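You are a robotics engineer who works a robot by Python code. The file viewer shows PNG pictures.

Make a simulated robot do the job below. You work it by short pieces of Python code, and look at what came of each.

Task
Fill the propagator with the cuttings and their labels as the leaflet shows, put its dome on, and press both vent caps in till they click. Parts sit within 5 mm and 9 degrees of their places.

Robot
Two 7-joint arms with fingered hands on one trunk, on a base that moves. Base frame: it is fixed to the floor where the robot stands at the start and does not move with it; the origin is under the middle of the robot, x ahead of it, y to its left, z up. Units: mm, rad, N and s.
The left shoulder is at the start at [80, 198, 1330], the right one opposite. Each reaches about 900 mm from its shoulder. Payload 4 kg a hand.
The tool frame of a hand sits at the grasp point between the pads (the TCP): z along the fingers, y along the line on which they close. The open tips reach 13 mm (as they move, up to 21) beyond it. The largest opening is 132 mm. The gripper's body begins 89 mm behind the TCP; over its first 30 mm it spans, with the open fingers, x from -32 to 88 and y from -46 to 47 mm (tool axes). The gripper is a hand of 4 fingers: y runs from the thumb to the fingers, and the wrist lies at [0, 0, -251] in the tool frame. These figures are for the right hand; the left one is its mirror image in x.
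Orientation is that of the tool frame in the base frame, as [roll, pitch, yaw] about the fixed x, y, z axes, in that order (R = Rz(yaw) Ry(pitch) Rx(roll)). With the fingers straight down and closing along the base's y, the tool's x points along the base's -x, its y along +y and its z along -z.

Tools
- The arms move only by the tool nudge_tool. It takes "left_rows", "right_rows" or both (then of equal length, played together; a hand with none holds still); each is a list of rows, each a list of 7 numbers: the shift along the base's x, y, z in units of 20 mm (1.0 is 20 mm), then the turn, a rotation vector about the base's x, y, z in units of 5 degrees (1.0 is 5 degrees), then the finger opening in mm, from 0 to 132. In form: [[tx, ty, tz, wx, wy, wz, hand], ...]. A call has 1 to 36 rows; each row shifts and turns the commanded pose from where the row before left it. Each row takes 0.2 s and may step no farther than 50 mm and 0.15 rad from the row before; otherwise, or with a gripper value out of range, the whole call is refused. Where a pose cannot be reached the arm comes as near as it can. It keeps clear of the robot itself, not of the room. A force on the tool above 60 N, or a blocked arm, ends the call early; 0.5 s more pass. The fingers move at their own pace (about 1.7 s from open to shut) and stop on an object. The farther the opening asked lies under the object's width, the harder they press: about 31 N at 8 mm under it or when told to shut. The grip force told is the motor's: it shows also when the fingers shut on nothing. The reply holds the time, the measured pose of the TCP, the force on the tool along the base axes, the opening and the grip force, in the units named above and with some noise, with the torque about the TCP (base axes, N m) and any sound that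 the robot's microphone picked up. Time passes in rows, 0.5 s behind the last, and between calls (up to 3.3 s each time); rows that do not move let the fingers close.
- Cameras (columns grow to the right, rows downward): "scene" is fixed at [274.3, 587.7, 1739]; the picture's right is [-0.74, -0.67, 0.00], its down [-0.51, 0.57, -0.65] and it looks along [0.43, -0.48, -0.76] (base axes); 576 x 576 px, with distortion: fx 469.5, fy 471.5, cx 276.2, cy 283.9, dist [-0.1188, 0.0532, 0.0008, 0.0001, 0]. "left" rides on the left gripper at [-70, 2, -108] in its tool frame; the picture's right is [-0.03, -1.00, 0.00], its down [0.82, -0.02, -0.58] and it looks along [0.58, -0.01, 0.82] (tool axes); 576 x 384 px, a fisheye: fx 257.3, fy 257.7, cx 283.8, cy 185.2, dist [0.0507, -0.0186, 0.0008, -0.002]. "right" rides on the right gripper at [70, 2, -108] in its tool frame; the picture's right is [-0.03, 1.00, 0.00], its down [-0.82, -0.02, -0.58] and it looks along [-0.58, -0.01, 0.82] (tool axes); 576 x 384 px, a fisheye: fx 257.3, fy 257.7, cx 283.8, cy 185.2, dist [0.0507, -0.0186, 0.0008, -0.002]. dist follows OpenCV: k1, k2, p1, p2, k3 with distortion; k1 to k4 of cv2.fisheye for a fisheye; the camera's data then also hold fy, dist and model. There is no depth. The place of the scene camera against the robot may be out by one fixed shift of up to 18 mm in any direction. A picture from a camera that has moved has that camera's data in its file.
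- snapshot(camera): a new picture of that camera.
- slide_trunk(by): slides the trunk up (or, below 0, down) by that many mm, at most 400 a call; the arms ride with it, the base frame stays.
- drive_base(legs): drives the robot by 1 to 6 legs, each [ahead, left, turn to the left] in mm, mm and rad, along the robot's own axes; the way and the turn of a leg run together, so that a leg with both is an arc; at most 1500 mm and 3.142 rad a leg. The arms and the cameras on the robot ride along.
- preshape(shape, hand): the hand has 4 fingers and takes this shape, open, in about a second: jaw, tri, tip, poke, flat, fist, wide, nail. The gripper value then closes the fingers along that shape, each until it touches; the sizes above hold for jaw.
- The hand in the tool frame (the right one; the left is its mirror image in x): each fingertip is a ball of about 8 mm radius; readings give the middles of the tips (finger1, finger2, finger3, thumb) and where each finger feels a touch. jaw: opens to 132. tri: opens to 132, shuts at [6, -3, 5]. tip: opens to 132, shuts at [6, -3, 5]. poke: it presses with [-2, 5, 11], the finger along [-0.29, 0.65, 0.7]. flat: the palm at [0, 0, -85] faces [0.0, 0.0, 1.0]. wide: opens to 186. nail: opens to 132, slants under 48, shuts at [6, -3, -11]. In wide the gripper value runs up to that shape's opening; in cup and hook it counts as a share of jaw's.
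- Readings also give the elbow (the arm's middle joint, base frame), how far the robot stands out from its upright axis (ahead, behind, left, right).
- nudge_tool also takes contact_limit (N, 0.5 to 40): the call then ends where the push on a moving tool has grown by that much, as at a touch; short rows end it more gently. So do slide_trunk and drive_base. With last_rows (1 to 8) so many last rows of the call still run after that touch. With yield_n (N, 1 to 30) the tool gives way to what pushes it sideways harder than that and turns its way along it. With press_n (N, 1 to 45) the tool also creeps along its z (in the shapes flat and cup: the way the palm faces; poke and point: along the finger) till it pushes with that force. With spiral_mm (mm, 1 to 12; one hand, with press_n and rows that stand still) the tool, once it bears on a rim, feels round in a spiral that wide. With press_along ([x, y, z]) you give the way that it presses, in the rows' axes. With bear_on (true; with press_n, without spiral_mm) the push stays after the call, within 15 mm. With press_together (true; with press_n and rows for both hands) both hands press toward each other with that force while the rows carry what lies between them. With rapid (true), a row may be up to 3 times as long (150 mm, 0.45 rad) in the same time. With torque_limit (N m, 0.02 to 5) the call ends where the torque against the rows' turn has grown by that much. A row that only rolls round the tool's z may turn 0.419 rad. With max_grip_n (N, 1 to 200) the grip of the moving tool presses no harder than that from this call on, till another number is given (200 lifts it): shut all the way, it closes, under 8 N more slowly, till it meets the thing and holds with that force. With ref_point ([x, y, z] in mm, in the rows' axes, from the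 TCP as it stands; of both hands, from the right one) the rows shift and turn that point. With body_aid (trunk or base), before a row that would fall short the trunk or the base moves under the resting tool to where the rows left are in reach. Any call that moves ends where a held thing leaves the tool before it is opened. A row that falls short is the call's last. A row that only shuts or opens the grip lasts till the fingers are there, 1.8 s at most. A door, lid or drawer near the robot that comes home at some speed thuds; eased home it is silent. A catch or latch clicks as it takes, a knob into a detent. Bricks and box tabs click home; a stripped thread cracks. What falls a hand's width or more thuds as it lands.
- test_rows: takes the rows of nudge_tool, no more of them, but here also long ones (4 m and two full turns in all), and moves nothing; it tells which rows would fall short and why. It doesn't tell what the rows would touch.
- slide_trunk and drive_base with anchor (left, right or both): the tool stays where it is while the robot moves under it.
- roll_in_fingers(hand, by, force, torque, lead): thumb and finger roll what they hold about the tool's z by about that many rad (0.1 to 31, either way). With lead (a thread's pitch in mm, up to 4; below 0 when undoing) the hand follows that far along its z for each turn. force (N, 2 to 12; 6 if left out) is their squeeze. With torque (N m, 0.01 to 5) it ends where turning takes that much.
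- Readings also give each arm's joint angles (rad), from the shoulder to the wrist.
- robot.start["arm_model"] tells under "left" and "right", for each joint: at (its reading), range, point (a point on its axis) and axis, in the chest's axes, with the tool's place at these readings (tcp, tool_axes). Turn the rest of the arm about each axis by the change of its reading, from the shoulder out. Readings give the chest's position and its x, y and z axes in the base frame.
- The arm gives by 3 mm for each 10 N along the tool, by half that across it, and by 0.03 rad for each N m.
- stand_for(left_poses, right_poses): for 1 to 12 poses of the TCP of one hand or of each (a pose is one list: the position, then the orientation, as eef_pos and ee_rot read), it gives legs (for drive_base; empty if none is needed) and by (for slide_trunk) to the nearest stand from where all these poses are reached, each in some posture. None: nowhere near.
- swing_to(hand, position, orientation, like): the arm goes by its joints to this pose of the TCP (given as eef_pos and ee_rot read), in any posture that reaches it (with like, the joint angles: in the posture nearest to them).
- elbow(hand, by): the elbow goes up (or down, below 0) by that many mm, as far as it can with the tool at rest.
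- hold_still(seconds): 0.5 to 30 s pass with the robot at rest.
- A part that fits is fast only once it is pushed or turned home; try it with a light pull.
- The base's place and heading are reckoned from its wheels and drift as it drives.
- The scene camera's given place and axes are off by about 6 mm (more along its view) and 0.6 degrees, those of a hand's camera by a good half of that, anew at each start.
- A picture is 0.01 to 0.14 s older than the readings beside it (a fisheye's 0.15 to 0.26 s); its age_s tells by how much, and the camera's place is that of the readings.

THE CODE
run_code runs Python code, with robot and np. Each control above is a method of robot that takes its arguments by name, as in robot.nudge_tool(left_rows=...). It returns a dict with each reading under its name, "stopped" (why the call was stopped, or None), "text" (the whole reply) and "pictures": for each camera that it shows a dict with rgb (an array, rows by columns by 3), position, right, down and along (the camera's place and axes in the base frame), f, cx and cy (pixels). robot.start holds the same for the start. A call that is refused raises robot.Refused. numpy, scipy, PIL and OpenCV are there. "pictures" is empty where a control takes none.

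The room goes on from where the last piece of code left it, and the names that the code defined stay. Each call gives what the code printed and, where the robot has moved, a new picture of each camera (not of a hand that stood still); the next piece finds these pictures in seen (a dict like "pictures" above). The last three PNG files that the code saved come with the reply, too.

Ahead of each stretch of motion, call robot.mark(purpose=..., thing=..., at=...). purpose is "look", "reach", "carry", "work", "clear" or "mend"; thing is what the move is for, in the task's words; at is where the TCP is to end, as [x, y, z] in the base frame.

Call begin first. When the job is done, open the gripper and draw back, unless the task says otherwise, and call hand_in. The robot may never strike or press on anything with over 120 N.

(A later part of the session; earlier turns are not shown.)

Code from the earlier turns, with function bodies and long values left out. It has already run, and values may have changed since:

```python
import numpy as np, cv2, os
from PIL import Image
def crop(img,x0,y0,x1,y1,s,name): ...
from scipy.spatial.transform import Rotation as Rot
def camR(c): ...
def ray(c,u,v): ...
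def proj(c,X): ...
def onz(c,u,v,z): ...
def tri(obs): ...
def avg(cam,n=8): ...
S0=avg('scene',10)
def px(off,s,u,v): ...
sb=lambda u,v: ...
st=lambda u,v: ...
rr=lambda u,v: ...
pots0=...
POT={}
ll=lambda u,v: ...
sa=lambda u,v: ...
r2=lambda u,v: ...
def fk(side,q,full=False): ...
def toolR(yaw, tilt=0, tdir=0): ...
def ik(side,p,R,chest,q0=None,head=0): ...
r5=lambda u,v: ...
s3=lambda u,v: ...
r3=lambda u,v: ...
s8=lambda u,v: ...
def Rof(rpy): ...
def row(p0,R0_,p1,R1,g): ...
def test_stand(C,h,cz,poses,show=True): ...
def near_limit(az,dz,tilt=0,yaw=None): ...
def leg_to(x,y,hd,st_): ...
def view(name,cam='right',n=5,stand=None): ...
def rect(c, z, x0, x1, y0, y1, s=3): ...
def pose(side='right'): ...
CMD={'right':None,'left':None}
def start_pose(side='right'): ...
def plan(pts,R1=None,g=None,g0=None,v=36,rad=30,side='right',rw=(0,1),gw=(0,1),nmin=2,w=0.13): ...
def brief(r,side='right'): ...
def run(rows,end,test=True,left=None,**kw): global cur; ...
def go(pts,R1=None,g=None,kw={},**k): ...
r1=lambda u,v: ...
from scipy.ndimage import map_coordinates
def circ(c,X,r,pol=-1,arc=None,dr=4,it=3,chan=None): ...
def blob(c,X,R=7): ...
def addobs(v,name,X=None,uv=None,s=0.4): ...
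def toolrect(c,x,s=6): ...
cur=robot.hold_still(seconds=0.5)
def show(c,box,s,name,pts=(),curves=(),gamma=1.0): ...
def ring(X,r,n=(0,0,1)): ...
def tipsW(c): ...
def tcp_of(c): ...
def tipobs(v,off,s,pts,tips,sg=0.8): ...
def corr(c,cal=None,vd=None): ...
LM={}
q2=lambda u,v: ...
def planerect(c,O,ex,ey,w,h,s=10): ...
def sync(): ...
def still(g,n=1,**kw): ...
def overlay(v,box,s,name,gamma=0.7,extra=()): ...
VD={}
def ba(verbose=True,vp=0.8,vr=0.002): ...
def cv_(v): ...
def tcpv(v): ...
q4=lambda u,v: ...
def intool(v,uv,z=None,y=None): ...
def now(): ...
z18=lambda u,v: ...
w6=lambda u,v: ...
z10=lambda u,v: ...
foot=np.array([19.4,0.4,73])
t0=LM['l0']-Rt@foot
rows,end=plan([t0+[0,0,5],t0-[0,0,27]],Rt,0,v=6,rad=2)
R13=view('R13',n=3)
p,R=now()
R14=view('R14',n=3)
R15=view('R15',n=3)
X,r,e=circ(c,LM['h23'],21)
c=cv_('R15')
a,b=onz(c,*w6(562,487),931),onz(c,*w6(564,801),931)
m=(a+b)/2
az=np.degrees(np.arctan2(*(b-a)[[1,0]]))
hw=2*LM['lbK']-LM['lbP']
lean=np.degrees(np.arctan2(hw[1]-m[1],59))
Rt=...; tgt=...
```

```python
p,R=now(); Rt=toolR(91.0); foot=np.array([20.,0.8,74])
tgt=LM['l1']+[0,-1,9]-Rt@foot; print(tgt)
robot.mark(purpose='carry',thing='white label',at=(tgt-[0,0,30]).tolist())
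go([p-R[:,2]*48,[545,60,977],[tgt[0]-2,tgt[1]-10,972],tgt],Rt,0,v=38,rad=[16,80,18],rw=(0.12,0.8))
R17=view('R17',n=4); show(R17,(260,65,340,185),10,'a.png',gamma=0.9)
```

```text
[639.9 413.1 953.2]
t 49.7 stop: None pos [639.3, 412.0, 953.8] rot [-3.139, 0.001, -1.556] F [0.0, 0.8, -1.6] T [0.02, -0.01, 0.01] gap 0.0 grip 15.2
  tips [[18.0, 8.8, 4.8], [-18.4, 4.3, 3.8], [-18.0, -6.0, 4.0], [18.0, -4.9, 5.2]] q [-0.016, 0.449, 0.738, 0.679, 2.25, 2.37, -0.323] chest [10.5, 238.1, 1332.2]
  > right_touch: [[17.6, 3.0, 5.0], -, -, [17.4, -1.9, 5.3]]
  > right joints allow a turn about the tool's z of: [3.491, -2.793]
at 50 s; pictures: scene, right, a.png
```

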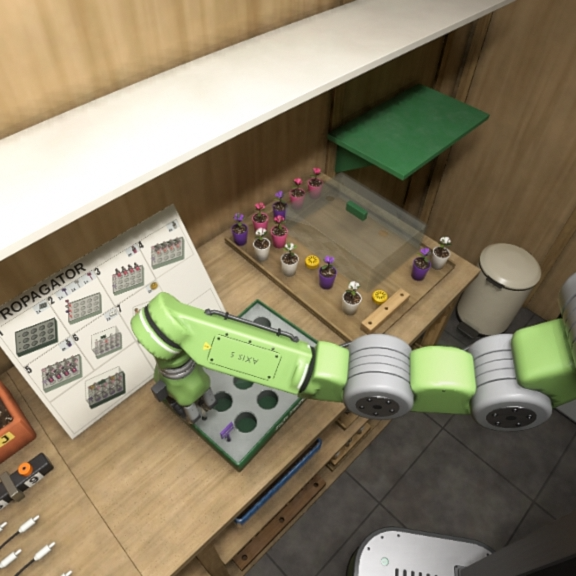

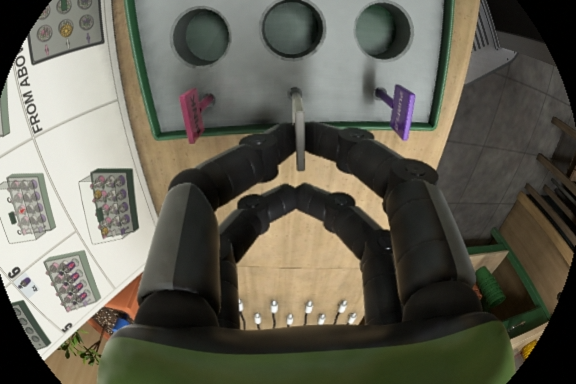

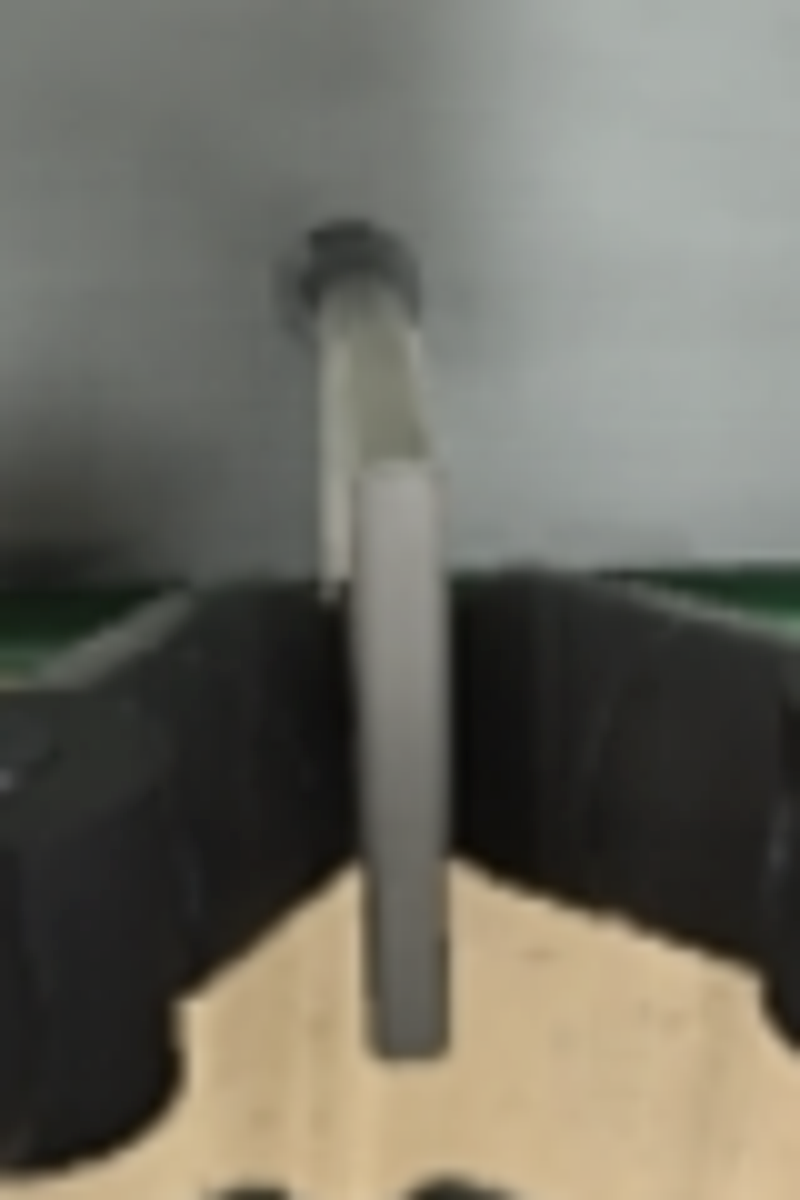

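```python
c=corr(R17)
for n in ('h20','h10','h00'):
    X,r,e=circ(c,LM[n],21.3); addobs('R17',n,uv=proj(c,X),s=0.25); print(n,X-LM[n],r,e)
addobs('R17','l1',uv=z10(347,285),s=0.5)
ba(False); p,R=tcpv('R17'); print(VD['R17'],LM['l0'],LM['l1'],LM['l2'])
f=intool('R17',z10(355,278),74); print('hole in tool',(LM['l1']-p)@R,'foot near edge',f)
a,b=intool('R17',z10(398,462),-3),intool('R17',z10(410,1058),-3); print(a,b,(a+b)/2)
dv=R@(b-a); paz=np.degrees(np.arctan2(dv[1],dv[0])); print('plate azimuth',paz)
CMD['right']=(p,R)
Rt=toolR(np.degrees(np.arctan2(-R[1,0],-R[0,0]))+np.clip(91.8-paz,-3,3)); foot=f-[2.8,0,0]
t0=LM['l1']-Rt@foot; print(t0,t0-p)
rows,end=plan([t0+[0,0,5],t0-[0,0,27]],Rt,0,v=6,rad=2,rw=(0,0.3))
run(rows,end,contact_limit=2.5)
R18=view('R18',n=3); show(R18,(150,50,460,200),4,'a.png',gamma=0.9)
```

```text
h20 [-0.1 -0.5  0. ] 21.4268019108599 0.09451618707585929
h10 [ 0.3 -0.5  0. ] 21.3721519665222 0.0970273638357142
h00 [ 0.8 -0.3  0. ] 21.42999534012008 0.08088062589606437
[-0.2  0.2 -0.8  0.   0.  -0. ] [705.3 395.8 870.5] [639.6 394.  870.5] [573.4 392.  870.3]
hole in tool [19.8  1.3 82.5] foot near edge [22.6  1.8 74. ]
[34.4  0.9 -3. ] [ 4.1  1.5 -3. ] [19.2  1.2 -3. ]
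plate azimuth 91.86292427715054
[641.1 413.8 944.5] [ 0.5  0.  -8.6]
t 52.0 stop: stopped in row 8 (right hand): the force on the tool changed by as much as was asked; the commanded pose now lies on the row's line, as far along as the tool got pos [639.1, 412.6, 921.1] rot [-3.14, -0.001, -1.558] F [0.4, 0.2, 2.0] T [0.01, 0.01, -0.01] gap 0.0 grip 15.3
  tips [[18.0, 8.8, 4.8], [-18.4, 4.3, 3.8], [-18.0, -6.0, 4.0], [18.0, -4.9, 5.2]] q [-0.014, 0.456, 0.646, 0.707, 2.321, 2.267, -0.253] chest [10.6, 238.1, 1332.1]
  > right_touch: [[17.9, 4.4, 5.2], -, -, [17.5, -0.2, 4.7]]
  > right joints allow a turn about the tool's z of: [3.316, -2.967]
  > stopped in row 8 (right hand): the force on the tool changed by as much as was asked; the commanded pose now lies on the row's line, as far along as the tool got
at 52 s; pictures: scene, right, a.png
```

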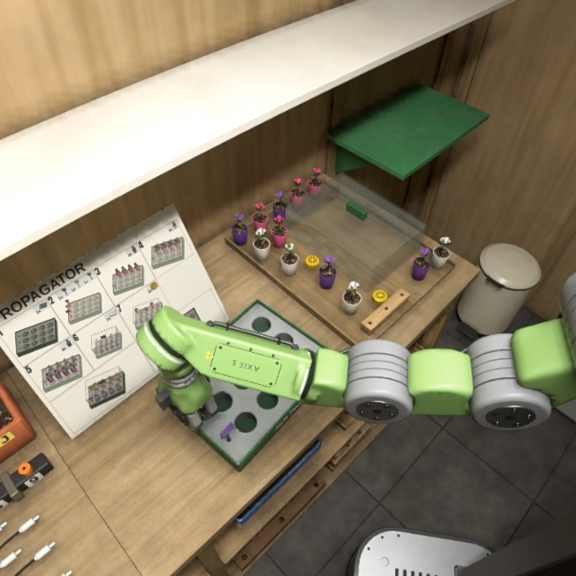

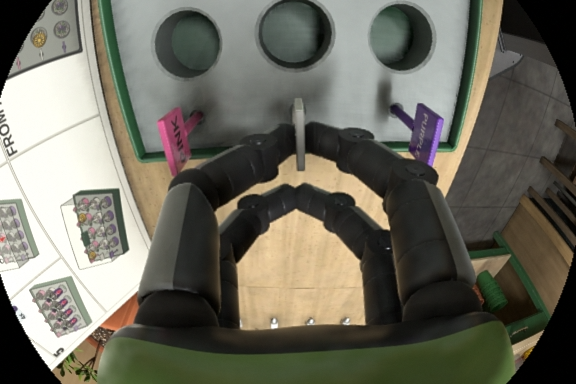

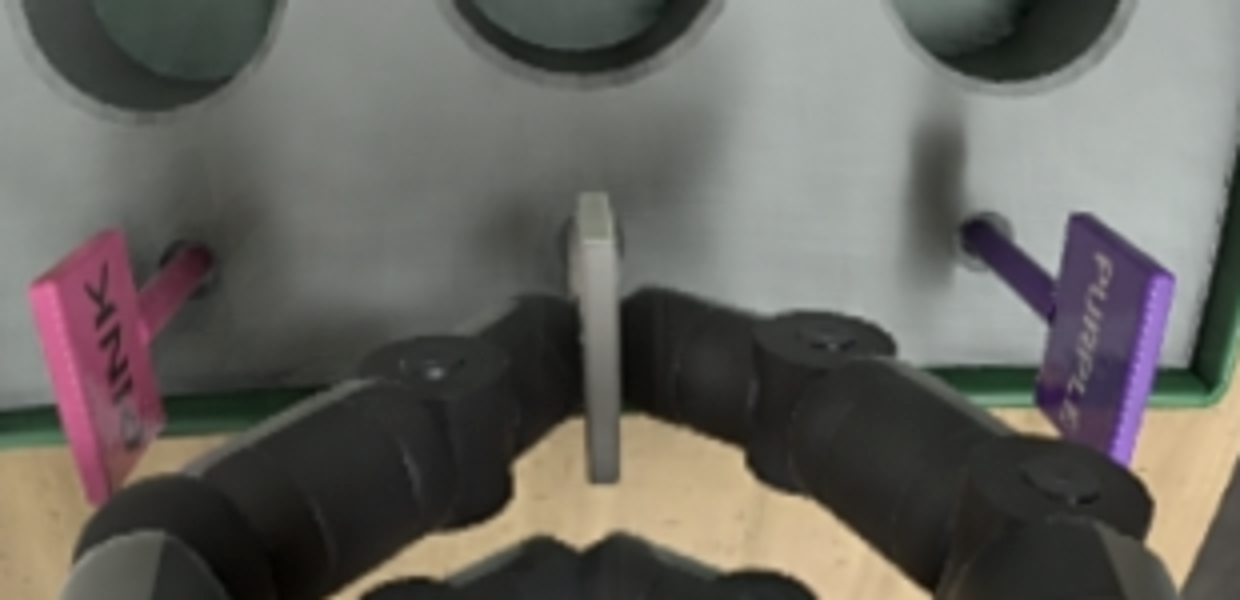

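```python
cs=corr(S0); zr=np.mean([LM[k][2] for k in pots0 if k in LM]); print('rim z',zr)
for k,(u,v) in pots0.items():
    POT[k]=onz(cs,*sb(u,v)[1:],zr); print(k,POT[k],LM.get(k))
print('dome top',[onz(cs,*s8(u,v)[1:],939) for u,v in [(575,98),(1258,520),(808,870),(480,307),(906,586)]])
import re
def emul(shoulder,h,cz,poses,tag=''):
    x0,y0,h0=cur['robot x, y, heading']; ch=np.array(cur['chest position'])
    Rz=Rot.from_euler('z',h,degrees=True).as_matrix(); C=np.array([*shoulder,cz])-Rz@[78.5,-197.3,0]
    Z=Rot.from_euler('z',h0).as_matrix()@Rz.T
    p,R=pose(); rows=[]
    for P_,R_ in poses:
        p1=Z@(np.array(P_,float)-C)+ch; R1=Z@R_; rows.append(row(p,R,p1,R1,60)); p,R=p1,R1
    t=robot.test_rows(right_rows=rows)['text'].split('\n')[0]; print(tag,C[:2],t[:150])
for sh,h in (((312,-110),20),((322,-110),25),((300,-110),14),((312,-140),20)):
    print(sh,h)
    T=lambda t,a=0:toolR(0,t,a)
    emul(sh,h,1295,[([708,300,985],T(7)),([*POT['pinkA'][:2],990],T(7)),([*POT['pinkA'][:2],892],T(7)),([*POT['pinkA'][:2],990],T(7)),([*POT['purpB'][:2],990],T(8)),([*POT['purpB'][:2],892],T(8)),([708,349,985],T(7)),([708,349,890],T(7))],'far')
    emul(sh,h,1428,[([640,280,950],T(0)),([*POT['whiteC'][:2],965],T(0)),([*POT['whiteC'][:2],892],T(0)),([*POT['whiteC'][:2],950],T(0)),([640,220,950],T(0))],'whiteC')
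    emul(sh,h,1428,[([640,220,985],T(0)),([630,-150,985],T(0)),([*POT['whiteD'][:2],970],T(0)),([*POT['whiteD'][:2],892],T(0)),([*POT['whiteD'][:2],985],T(0)),([630,-150,985],T(0)),([640,220,950],T(0))],'whiteD')
    emul(sh,h,1428,[([640,220,985],T(0)),([630,-150,985],T(0)),([*POT['purpD'][:2],970],T(0)),([*POT['purpD'][:2],892],T(0)),([*POT['purpD'][:2],985],T(0)),([630,-150,985],T(0)),([640,220,950],T(0))],'purpD')
    emul(sh,h,1428,[([640,220,985],T(0)),([565,-97,920],T(0)),([565,-97,866],T(0)),([565,-97,920],T(0)),([640,170,1000],T(0))],'capN')
```

```text
rim z 895.6732460402803
pinkA [ 925.7 -290.8  895.7] None
pinkB [ 937.  -224.8  895.7] None
purpA [ 931.7 -147.   895.7] None
pinkC [940.6 -78.4 895.7] None
purpB [949.7 -10.5 895.7] None
pinkD [869.9 -76.6 895.7] None
whiteA [871.1 -11.1 895.7] [871.2 -11.  895.7]
whiteB [784.9 -21.1 895.7] [784.6 -20.1 895.7]
purpC [690.4 -51.2 895.7] [688.1 -50.2 895.6]
whiteC [599.9 -28.3 895.7] [598.5 -26.7 895.7]
purpD [ 534.1 -227.8  895.7] [ 533.6 -227.8  895.6]
whiteD [ 516.3 -295.3  895.7] [ 516.9 -295.8  895.7]
dome top [array([ 870.2, -336.9,  939. ]), array([ 580.4, -312.1,  939. ]), array([600.4, -92.3, 939. ]), array([ 824.1, -224.2,  939. ]), array([ 645.7, -209.8,  939. ])]
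(312, -110) 20
far [170.8  48.6] every row is in reach
whiteC [170.8  48.6] every row is in reach
whiteD [170.8  48.6] every row is in reach
purpD [170.8  48.6] every row is in reach
capN [170.8  48.6] every row is in reach
(322, -110) 25
far [167.5  35.6] every row is in reach
whiteC [167.5  35.6] every row is in reach
whiteD [167.5  35.6] every row is in reach
purpD [167.5  35.6] every row is in reach
capN [167.5  35.6] every row is in reach
(300, -110) 14
far [176.1  62.4] every row is in reach
whiteC [176.1  62.4] every row is in reach
whiteD [176.1  62.4] every row is in reach
purpD [176.1  62.4] every row is in reach
capN [176.1  62.4] every row is in reach
(312, -140) 20
far [170.8  18.6] every row is in reach
whiteC [170.8  18.6] every row is in reach
whiteD [170.8  18.6] every row is in reach
purpD [170.8  18.6] right hand would fall short: row 3 (row 3: the arm would meet the robot's body; short by 10.0 mm and 0.0 rad; another posture of the arm reaches the l
capN [170.8  18.6] every row is in reach
at 52 s; pictures: scene
```

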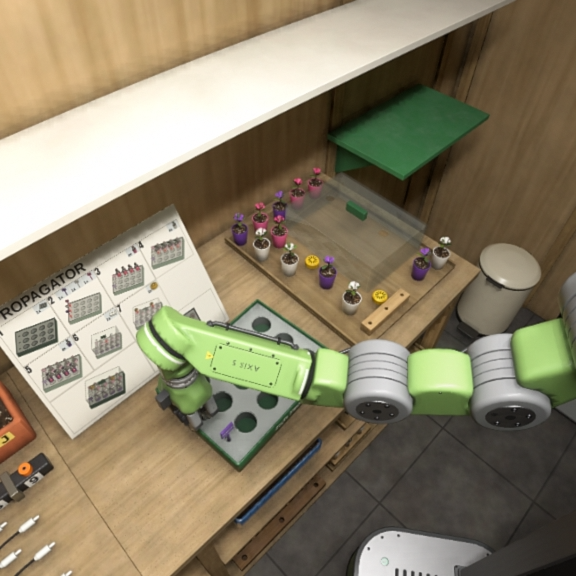

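```python
p,R=now()
robot.mark(purpose='clear',thing='white label',at=[724,232,1012])
still(16,1)
R19=view('R19',n=3); show(R19,(150,50,460,200),4,'a.png',gamma=0.9)
x0,y0,h0=cur['robot x, y, heading']; Z=Rot.from_euler('z',h0).as_matrix(); W=lambda x,y,z:Z@[x,y,0]+[x0,y0,z]
CMD['left']=pose('left'); zl=CMD['left'][0][2]
kw=dict(rad=[22],rw=(0.25,1),gw=(0.3,0.9),v=34)
lk=dict(side='left',rad=[45,60],v=34)
lpts=[W(445,140,zl),W(430,330,zl),W(335,460,zl)]; LR=Rot.from_euler('z',40,degrees=True).as_matrix()@CMD['left'][1]
rp=[p+[0,0,60],[724,232,1012]]
n=max(len(plan(rp,toolR(96.4),42,**kw)[0]),len(plan(lpts,LR,132,**lk)[0]))
rows,end=plan(rp,toolR(96.4),42,nmin=n,**kw); lrows,_=plan(lpts,LR,132,nmin=n,**lk); print(n)
run(rows,end,left=lrows); print(cur['left_eef_pos'],cur['left_joint angles'])
R20=view('R20',n=3); S20=view('S20','scene',n=6)
```

```text
t 53.4 stop: None pos [638.8, 412.4, 920.9] rot [-3.14, 0.001, -1.556] F [1.3, -0.2, 0.0] T [-0.03, 0.02, 0.0] gap 14.9 grip 0.0
  tips [[17.9, 15.9, 5.7], [-17.7, 15.1, 5.3], [-17.8, -15.9, 5.6], [18.3, -16.1, 5.0]] q [-0.014, 0.454, 0.646, 0.707, 2.321, 2.265, -0.253] chest [10.4, 238.1, 1332.2]
  > right_mean force: [-0.14, 0.12, 0.67]
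  > right joints allow a turn about the tool's z of: [3.316, -2.967]
15
t 57.5 stop: None pos [723.1, 232.6, 1013.0] rot [3.141, -0.003, -1.461] F [0.9, -0.3, 0.4] T [0.02, 0.01, 0.0] gap 41.1 grip 0.1
  tips [[18.2, 28.7, 5.9], [-18.3, 28.8, 6.3], [-18.0, -29.1, 6.6], [17.8, -29.4, 4.9]] q [0.349, 0.515, 0.911, 0.492, 2.171, 2.477, -0.862] chest [11.0, 237.8, 1329.2]
  > left joints allow a turn about the tool's z of: [0.175, -5.934]
  > right joints allow a turn about the tool's z of: [4.189, -2.269]
[42.3, 802.5, 987.3] [0.815, -0.581, 1.646, 0.955, 1.976, 2.724, -2.857]
at 58 s; pictures: scene, right, left, a.png
```

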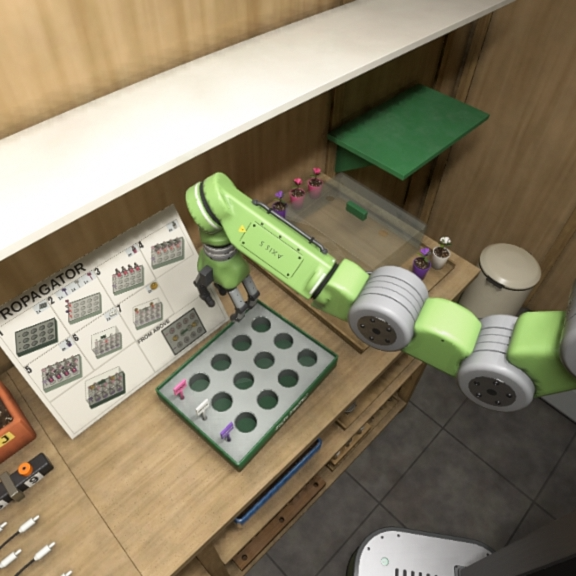

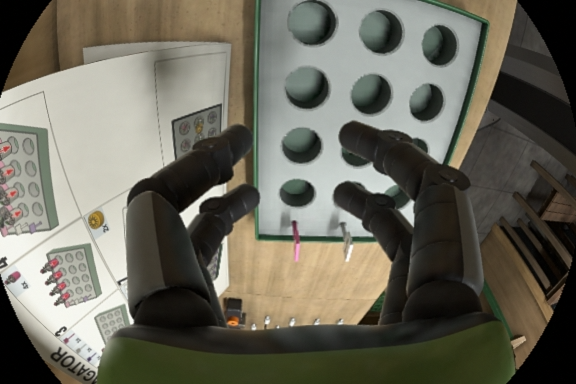

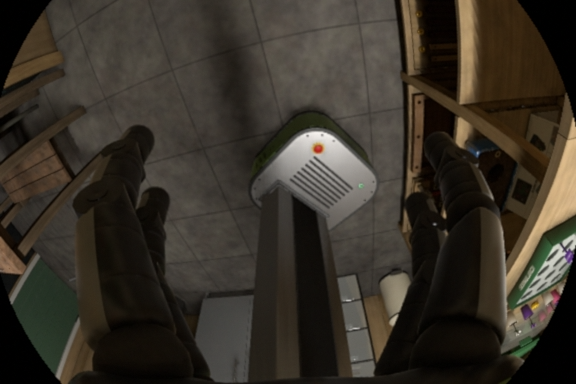

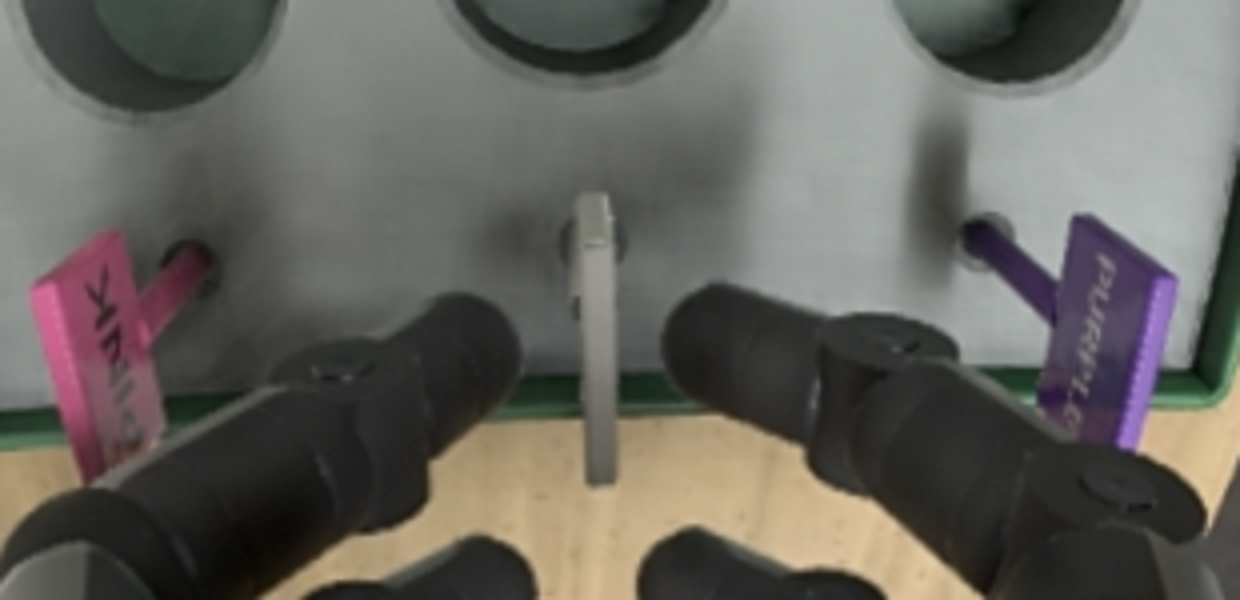

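```python
c=corr(R20)
for n in ('h00','h01','h02','h03','h12','h13','h22','h23'):
    g=LM.get(n,LM['h02']*2-LM['h01'] if n=='h03' else LM['h12']*2-LM['h11'])
    X,r,e=circ(c,g,21.3); addobs('R20',n,uv=proj(c,X),s=0.25); print(n,X-g,round(r,1),round(e,2))
ba(False); print({k:v for k,v in LM.items() if k[0]=='h'})
cs=corr(S20); print('wrist px',proj(cs,np.array(cur['right_eef_pos'])+[0,0,251]))
show(cs,(170,155,270,255),8,'a.png',[np.array(cur['right_eef_pos'])+[0,0,251]],[ring(np.array(cur['right_eef_pos'])+[0,0,251],45,cs['position']-np.array(cur['right_eef_pos'])-[0,0,251])])
robot.mark(purpose='reach',thing='pink cutting',at=[870,-77,893])
cur=robot.slide_trunk(by=-40); brief(cur)
lg=leg_to(169,58,22,cur); print(lg)
cur=robot.drive_base(legs=[lg]); brief(cur); print(cur['robot x, y, heading'])
STAND=2; CMD['right']=None
R21=view('R21',n=4); S21=view('S21','scene',n=4)
```

```text
h00 [-0.1 -0.1  0. ] 21.2 0.2
h01 [-0.1 -0.1  0. ] 21.5 0.22
h02 [-0.3  0.2  0. ] 21.4 0.28
h03 [-0.6  0.5  0. ] 21.3 0.12
h12 [-0.   0.4  0. ] 21.2 0.11
h13 [0.2 0.6 0. ] 21.2 0.11
h22 [0.2 0.2 0. ] 21.2 0.18
h23 [-0.2  0.4  0. ] 21.2 0.1
{'h00': array([706.7, 348. , 870.2]), 'h01': array([708.8, 284. , 870.1]), 'h02': array([710.6, 220.3, 870.3]), 'h03': array([712.3, 156.7, 870.3]), 'h10': array([640.7, 346.1, 870.2]), 'h11': array([642.9, 282.3, 870.3]), 'h12': array([644.5, 218.5, 870.3]), 'h13': array([646.4, 154.8, 870.3]), 'h20': array([574.8, 344.1, 870.2]), 'h21': array([576.9, 280.5, 870.3]), 'h22': array([578.7, 216.5, 870.2]), 'h23': array([580.6, 152.8, 870.3])}
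wrist px [216.1 202.5]
t 58.6 stop: None pos [724.2, 233.1, 973.4] rot [3.141, -0.003, -1.461] F [-0.5, 0.7, 0.3] T [-0.03, 0.0, 0.01] gap 41.3 grip 0.1
  tips [[18.2, 28.7, 5.9], [-18.3, 28.8, 6.3], [-18.0, -29.1, 6.6], [17.8, -29.4, 4.9]] q [0.349, 0.513, 0.915, 0.483, 2.185, 2.459, -0.848] chest [10.6, 237.7, 1293.1]
[63.14844263537241, -233.0212346304941, -0.18202756456124747]
t 61.0 stop: None pos [877.2, -68.6, 971.8] rot [3.14, -0.002, -1.636] F [-0.5, 0.3, 0.3] T [0.02, 0.0, 0.0] gap 41.3 grip 0.1
  tips [[18.2, 28.7, 5.9], [-18.3, 28.8, 6.3], [-18.0, -29.1, 6.6], [17.8, -29.4, 4.9]] q [0.349, 0.515, 0.911, 0.483, 2.185, 2.457, -0.846] chest [175.6, 62.4, 1292.5]
[171.5, 61.0, 0.388]
at 61 s; pictures: scene, right, left, a.png
```

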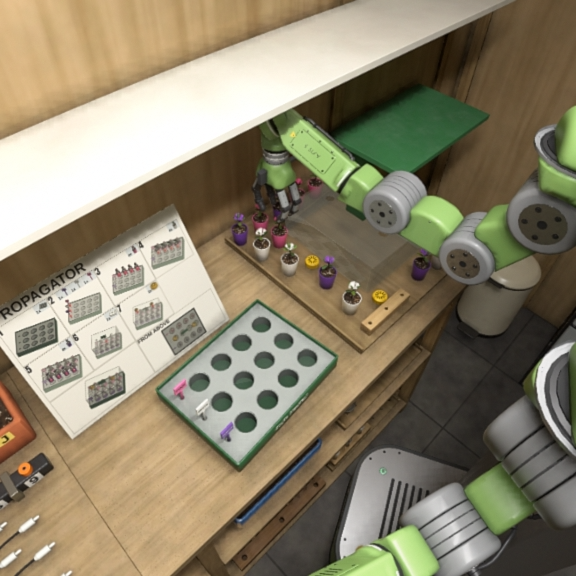

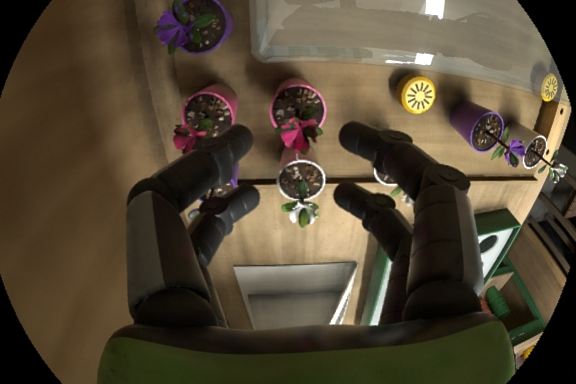

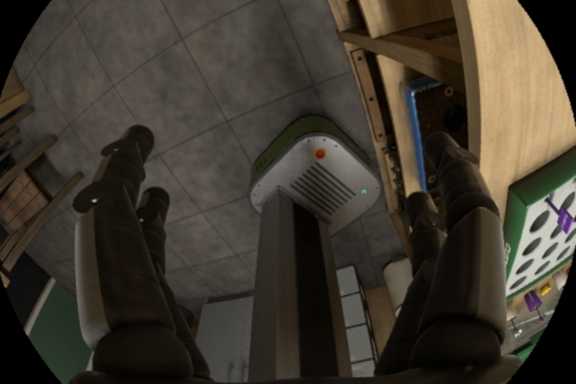

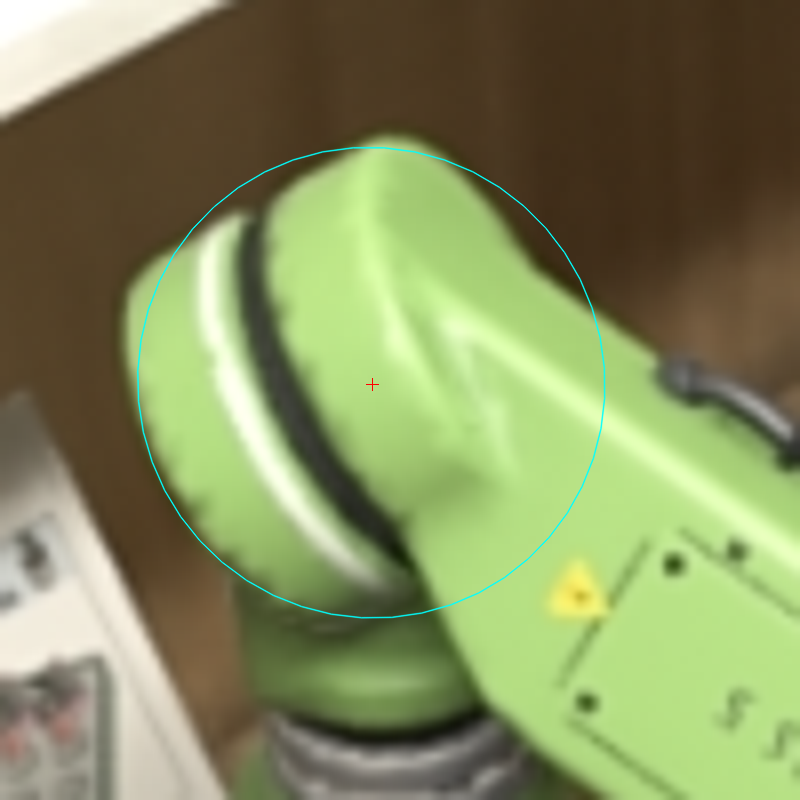

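```python
def rectgrid(c,z,x0,x1,y0,y1,s,name,marks={},r=22):
    im=rect(c,z,x0,x1,y0,y1,s); im=(255*(im/255.)**0.7).astype(np.uint8)
    for x in range(int(np.ceil(x0/20))*20,x1,20): v=int((x1-x)*s); cv2.line(im,(0,v),(10,v),(255,255,0),1); cv2.putText(im,str(x),(12,v+4),0,0.4,(255,255,0),1)
    for y in range(int(np.ceil(y0/20))*20,y1,20): u=int((y1-y)*s); cv2.line(im,(u,0),(u,10),(255,255,0),1); cv2.putText(im,str(y),(u-12,22),0,0.4,(255,255,0),1)
    for k,X in marks.items():
        ctr=(int(round((y1-X[1])*s*16)),int(round((x1-X[0])*s*16))); cv2.circle(im,ctr,int(r*s*16),(0,255,255),1,cv2.LINE_AA,4); cv2.circle(im,ctr,24,(0,255,255),-1,cv2.LINE_AA,4)
    Image.fromarray(im).save(name)
def rimfit(c,X,col,r=19.3,dr=5):
    # inner edge of the rim: dark soil inside, coloured rim outside
    chan={'pink':lambda a:a[...,0]-a[...,1]*1.2,'purp':lambda a:a[...,2]-a[...,1],'whit':lambda a:a.min(2)}[col[:4]]
    return circ(c,X,r,chan=chan,dr=dr,it=4)
c=corr(R21); F={}
for k in ('pinkD','pinkC','purpA','whiteA','purpC','whiteC'):
    X,r,e=rimfit(c,POT[k],k); F[k]=X; print(k,X,X-POT[k],round(r,1),round(e,2))
rectgrid(c,895.7,560,1000,-190,40,3,'a.png',F)
show(c,(380,60,576,200),6,'b.png',[LM['capF'],LM['capN']])
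```

```text
pinkD [873.6 -77.1 895.7] [ 3.8 -0.5  0. ] 18.6 0.16
pinkC [943.  -80.5 895.7] [ 2.4 -2.1  0. ] 18.2 0.27
purpA [ 935.2 -149.2  895.7] [ 3.5 -2.2  0. ] 18.7 0.2
whiteA [875.  -13.9 895.7] [ 3.9 -2.8  0. ] 19.2 0.19
purpC [695.7 -52.7 895.7] [ 5.3 -1.5  0. ] 18.5 0.2
whiteC [605.5 -28.8 895.7] [ 5.6 -0.5  0. ] 19.3 0.2
at 61 s; pictures: a.png, b.png
```

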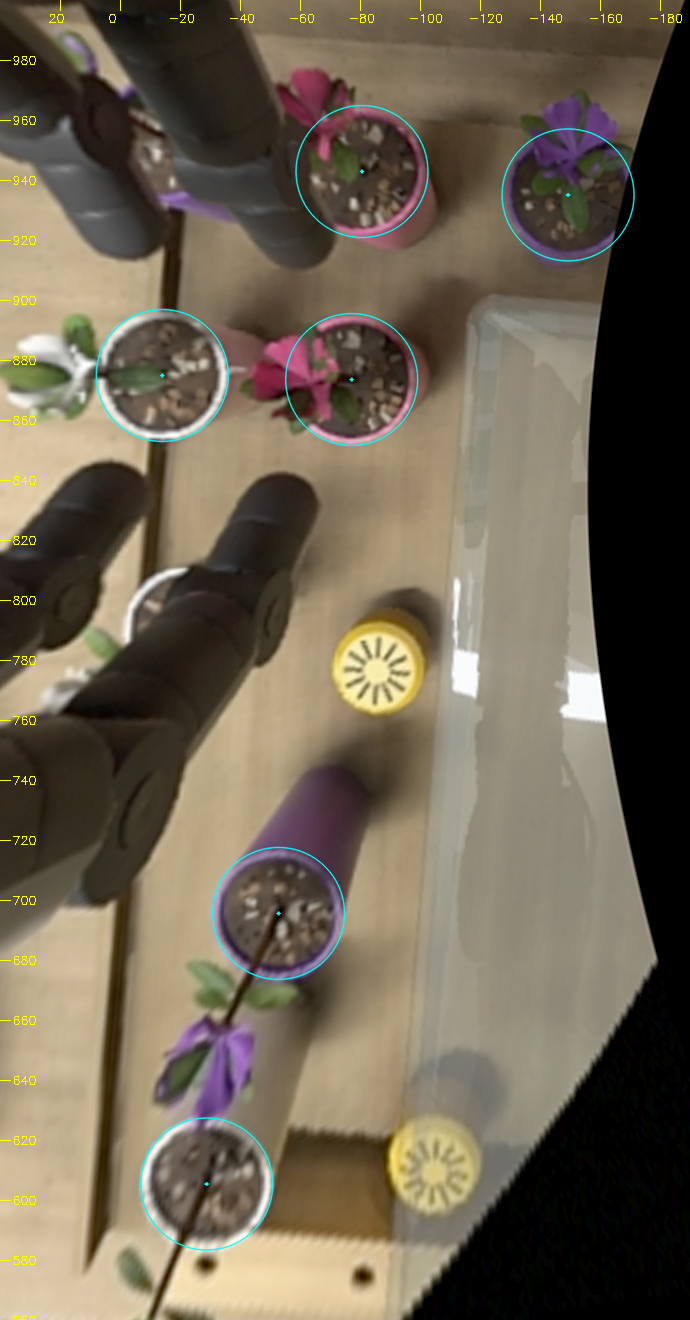

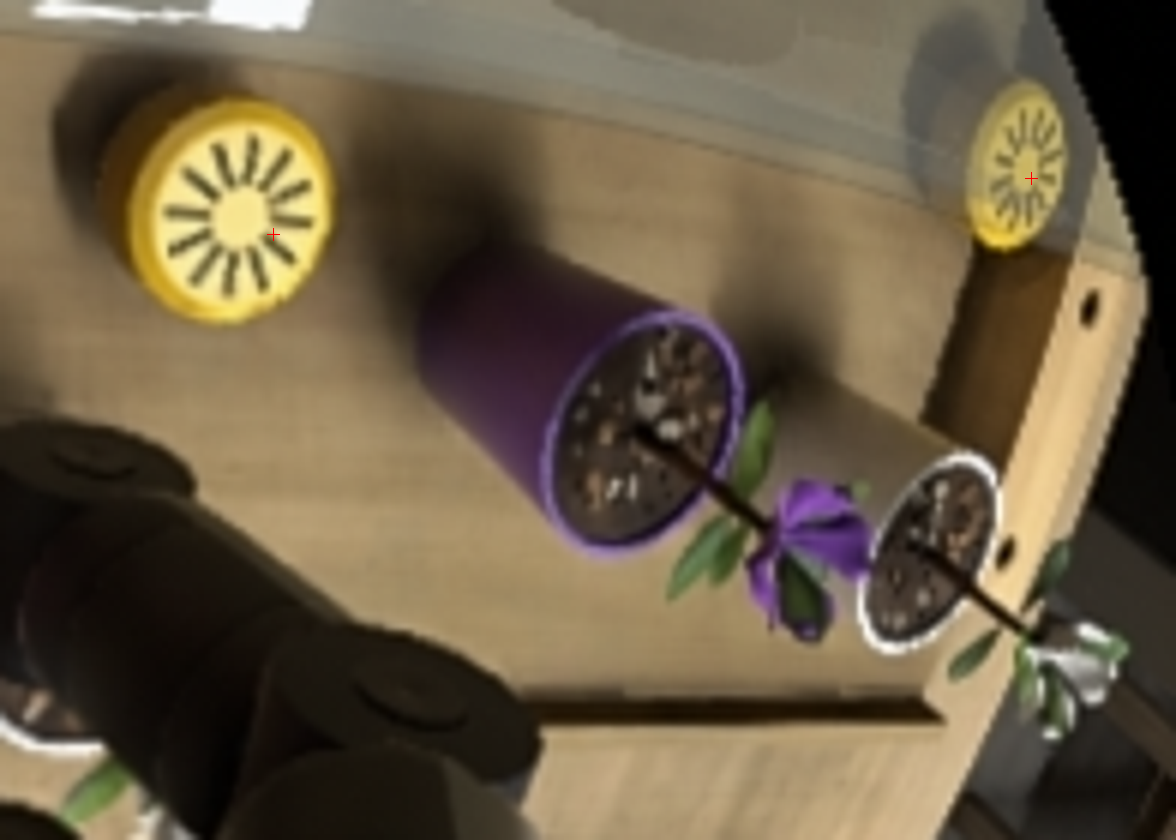

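```python
for k,X in F.items(): addobs('R21',k,uv=proj(c,X),s=0.4)
addobs('R21','capF',uv=px((380,60),6,240,215),s=0.4); addobs('R21','capN',uv=px((380,60),6,1023,170),s=0.7)
addobs('R21','lbK',uv=px((380,60),6,1090,307),s=0.7); addobs('R21','lbP',uv=px((380,60),6,1005,553),s=0.7)
ba(); 
def refresh():
    global ZR
    cs=corr(S0); ZR=np.mean([LM[k][2] for k in pots0 if k in LM])
    for k,(u,v) in pots0.items(): POT[k]=LM[k].copy() if k in LM else onz(cs,*sb(u,v)[1:],ZR)
refresh()
CMD['right']=tcpv('R21'); X=POT['pinkD']; print(X)
robot.mark(purpose='reach',thing='pink cutting',at=[float(X[0]),float(X[1]),float(ZR-1)])
go([[X[0],X[1],952],[X[0],X[1],ZR-1.2]],toolR(86),42,v=20,rad=8)
R22=view('R22',n=2)
c=corr(R22); Y,r,e=rimfit(c,X,'pink'); p,R=tcp_of(R22); print('rim in tool',(Y-p)@R,r,e)
show(c,(150,60,440,290),4,'a.png',[Y],[ring(Y,22)],0.7)
```

```text
R0 rms 0.18 [ 0.   0.  -0.4 -0.8  0.1  0.1] []
R1 rms 0.45 [ 0.9 -1.1 -0.2 -0.6 -0.6 -2.9] [('trayNR', [0.1, -2.3])]
R10 rms 0.16 [ 0.9 -0.2 -0.1 -0.2 -1.   1. ] []
R12 rms 0.11 [ 0.5  0.8  0.3  0.7 -0.1 -1.4] []
R15 rms 0.05 [ 0.1 -0.   0.1  0.3 -0.1 -0.2] []
R17 rms 0.07 [-0.3  0.3 -0.9  0.3  0.3 -0.6] []
R2 rms 0.25 [-0.3  0.5  0.2 -0.1  0.9  1.2] []
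R20 rms 0.04 [ 0.2 -0.1  0.2  0.2 -0.3  0.7] []
R21 rms 0.11 [-0.1  0.   0.5  0.5  0.4  0.1] []
R3 rms 0.23 [-1.7 -0.1  0.  -0.7  1.4  0.6] []
R7 rms 0.14 [-0.6 -0.2  0.1 -0.4  0.4  0. ] []
S0 rms 0.24  []
cal [11.4 -6.  -1.1  3.7  7.   2.2 -6.9  1.1 -1.5  2.8 -2.7  3.6  7.7 10.   5.4  5.  -1.6 -4.4] 
 sd [4.5 3.4 3.  3.2 3.4 3.3 0.3 0.3 0.6 1.7 1.6 1.5 2.2 2.1 4.1 1.6 1.2 3.1]
{'blkA': [553.8, -0.2, 872.0], 'capF': [760.8, -77.3, 868.2], 'capN': [568.2, -98.7, 867.2], 'h00': [712.7, 346.2, 870.1], 'h01': [714.5, 282.2, 870.0], 'h02': [716.0, 218.6, 870.1], 'h03': [717.5, 154.9, 870.2], 'h10': [646.8, 344.6, 870.1], 'h11': [648.6, 280.8, 870.2], 'h12': [649.9, 217.0, 870.2], 'h13': [651.6, 153.3, 870.2], 'h20': [580.8, 342.9, 870.2], 'h21': [582.6, 279.2, 870.2], 'h22': [584.2, 215.2, 870.1], 'h23': [585.8, 151.5, 870.2], 'l0': [711.4, 394.1, 870.3], 'l1': [645.7, 392.5, 870.4], 'l2': [579.6, 390.7, 870.3], 'lbK': [533.6, -73.2, 871.9], 'lbP': [538.2, -13.5, 871.9], 'lbW': [527.9, -131.0, 872.7], 'lbWt': [528.1, -150.5, 930.8], 'pinkC': [943.3, -80.0, 895.0], 'pinkD': [873.4, -76.6, 895.1], 'purpA': [935.4, -149.1, 894.9], 'purpC': [693.3, -51.8, 894.6], 'purpD': [537.5, -228.8, 894.9], 'trayNR': [536.8, 108.8, 881.8], 'whiteA': [874.8, -12.9, 895.0], 'whiteB': [789.3, -22.1, 895.0], 'whiteC': [603.1, -27.9, 895.1], 'whiteD': [520.5, -296.8, 895.0]}
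[873.4 -76.6 895.1]
t 62.6 stop: None pos [871.0, -75.5, 895.7] rot [-3.141, -0.004, -1.637] F [0.2, 0.3, -0.4] T [0.01, -0.03, -0.02] gap 41.3 grip 0.1
  tips [[18.2, 28.7, 5.9], [-18.3, 28.8, 6.3], [-18.0, -29.1, 6.6], [17.8, -29.4, 4.9]] q [0.36, 0.461, 0.737, 0.6, 2.325, 2.257, -0.719] chest [174.3, 62.9, 1293.1]
  > right joints allow a turn about the tool's z of: [3.84, -2.443]
rim in tool [0.6 1.6 0.1] 18.434034653259314 0.19483459045154738
at 63 s; pictures: scene, right, a.png
```

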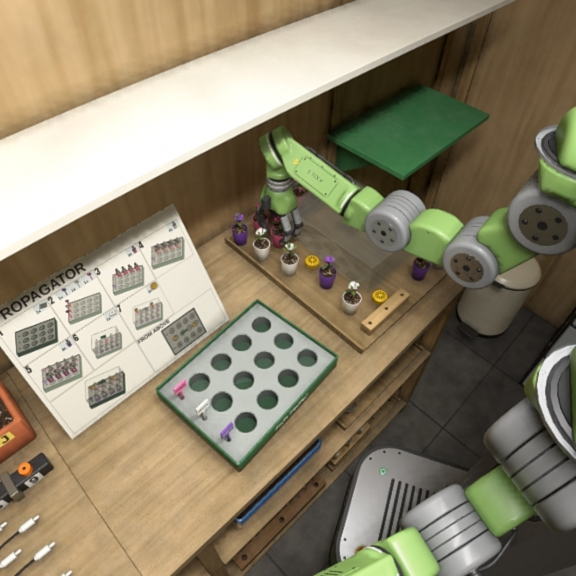

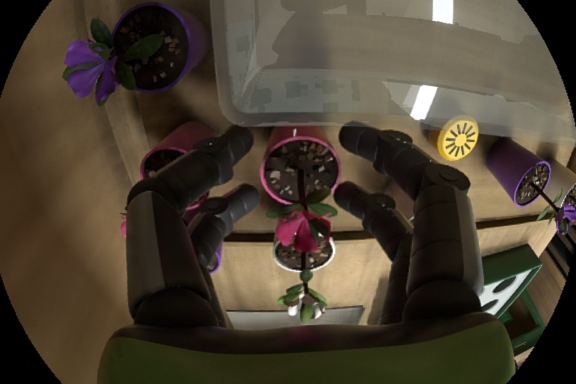

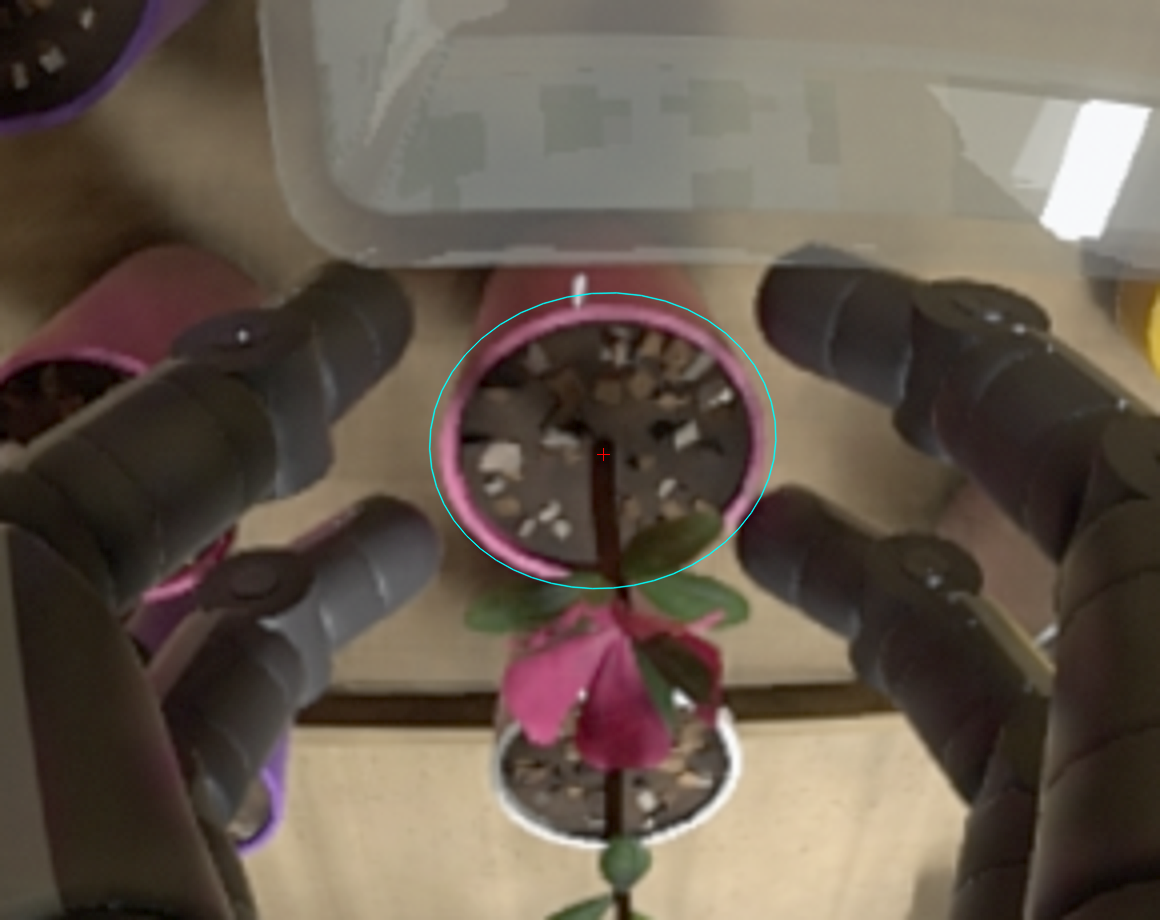

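```python
d=R@np.array([0.5,1.5,1.5]); p0,R0_=CMD['right']
run([[*(d/20).tolist(),0,0,0,42.],[0,0,0,0,0,0,10.]],(p0+d,R0_,10.),test=False,max_grip_n=10)
R23=view('R23',n=2)
c=corr(R23); Y,r,e=rimfit(c,X,'pink'); p,R=tcp_of(R23); print('rim in tool',(Y-p)@R,r,e)
show(c,(150,60,440,290),4,'a.png',[Y],[ring(Y,21)],0.7)
```

```text
t 63.7 stop: None pos [868.3, -75.2, 893.2] rot [-3.139, -0.002, -1.635] F [-0.1, 0.1, -0.4] T [0.01, 0.0, -0.01] gap 22.8 grip 7.4
  tips [[18.2, 18.4, 5.4], [-17.3, 20.4, 5.4], [-18.5, -19.6, 5.3], [18.1, -17.8, 5.2]] q [0.363, 0.45, 0.74, 0.607, 2.328, 2.253, -0.719] chest [174.5, 62.9, 1293.1]
  > right_touch: [[14.0, 14.2, 4.0], [-14.7, 15.3, 4.4], [-15.3, -15.0, 5.0], [14.8, -15.1, 3.5]]
  > right joints allow a turn about the tool's z of: [3.84, -2.443]
rim in tool [-1.9 -0.5 -2.5] 19.17934255452746 0.1720595056355947
at 64 s; pictures: scene, right, a.png
```

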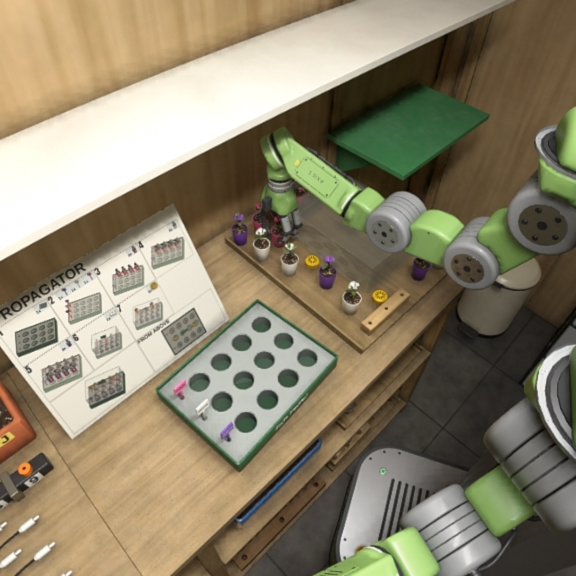

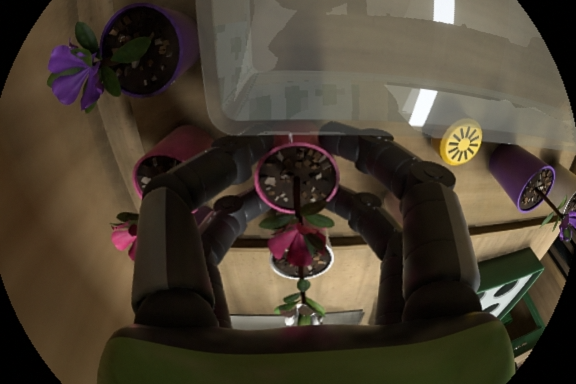

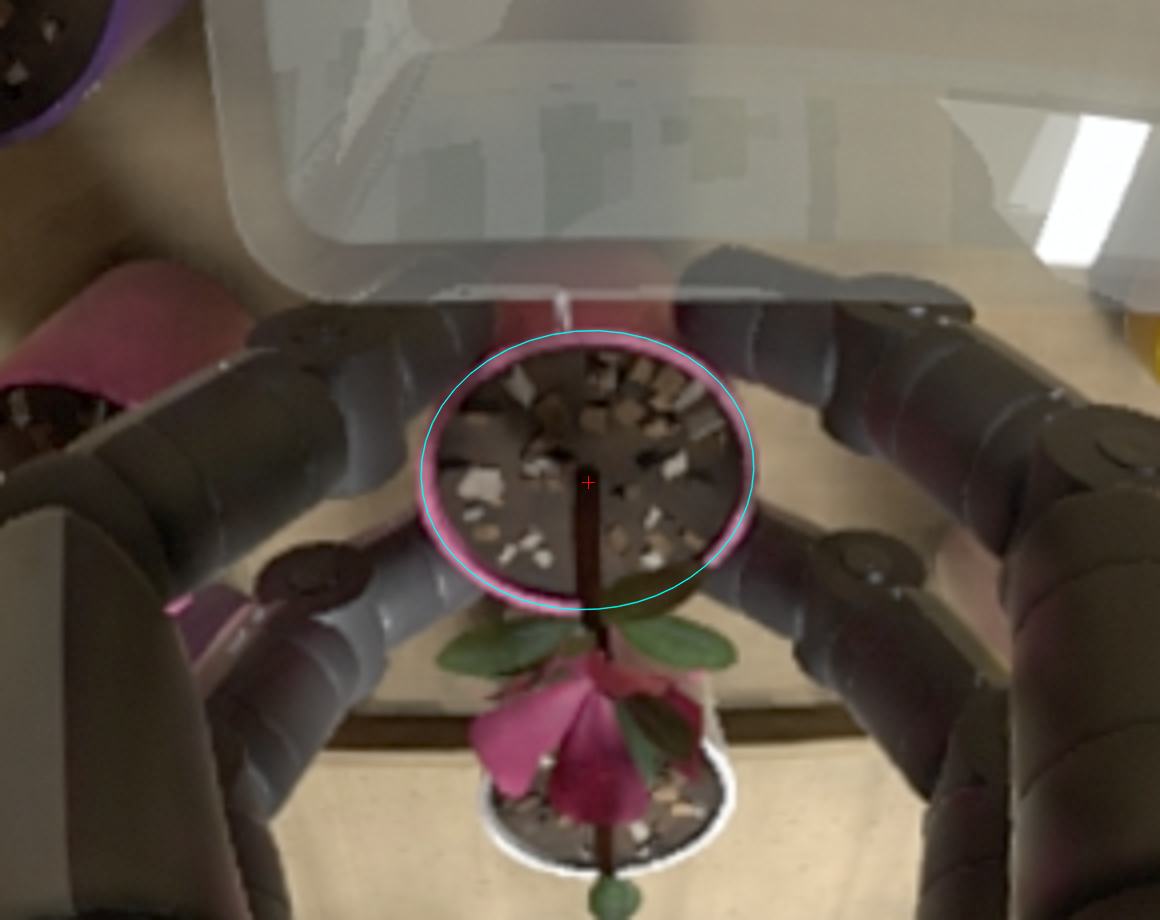

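```python
from scipy.ndimage import gaussian_filter
def wallrect(c,xw,ys,zs):
    Zz,Yy=np.meshgrid(zs,ys,indexing='ij'); X=np.stack([xw+0.066*Yy,Yy,Zz],-1); uv=proj(c,X)
    return map_coordinates(c['rgb'].astype(float).mean(2),[uv[...,1],uv[...,0]],order=1)
ys=np.arange(-130,40,1.); zs=np.arange(980,900,-1.)
cs=corr(S0); c1=cv_('R21'); c2=corr(R22); res=[]
for xw in range(1000,1075,5):
    o=[]
    A=np.log(wallrect(cs,xw,ys,zs[:50]+25)+5).mean(0)
    for cc in (c1,c2):
        B=np.log(wallrect(cc,xw,ys,zs[:50])+5).mean(0); a=gaussian_filter(A,1.5)-gaussian_filter(A,14); b=gaussian_filter(B,1.5)-gaussian_filter(B,14)
        o.append(round(float((a*b).sum()/np.sqrt((a*a).sum()*(b*b).sum())),2))
    res.append((xw,o))
print(res)
a=np.clip(R21['rgb'][:, :200].astype(float)*2.5,0,255).astype(np.uint8); Image.fromarray(a).resize((600,1152),Image.BICUBIC).save('a.png')
crop(S0['rgb'],0,110,120,270,7,'b.png'); crop(S0['rgb'],200,30,320,160,8,'c.png')
```

```text
[(1000, [-0.48, -0.13]), (1005, [-0.62, -0.01]), (1010, [0.03, -0.04]), (1015, [0.24, -0.32]), (1020, [-0.1, -0.45]), (1025, [-0.38, -0.31]), (1030, [-0.26, 0.06]), (1035, [0.17, 0.44]), (1040, [0.32, 0.28]), (1045, [-0.03, 0.07]), (1050, [-0.52, 0.03]), (1055, [-0.65, 0.01]), (1060, [-0.31, -0.19]), (1065, [0.07, -0.25]), (1070, [0.22, 0.01])]
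at 64 s; pictures: a.png, b.png, c.png
```

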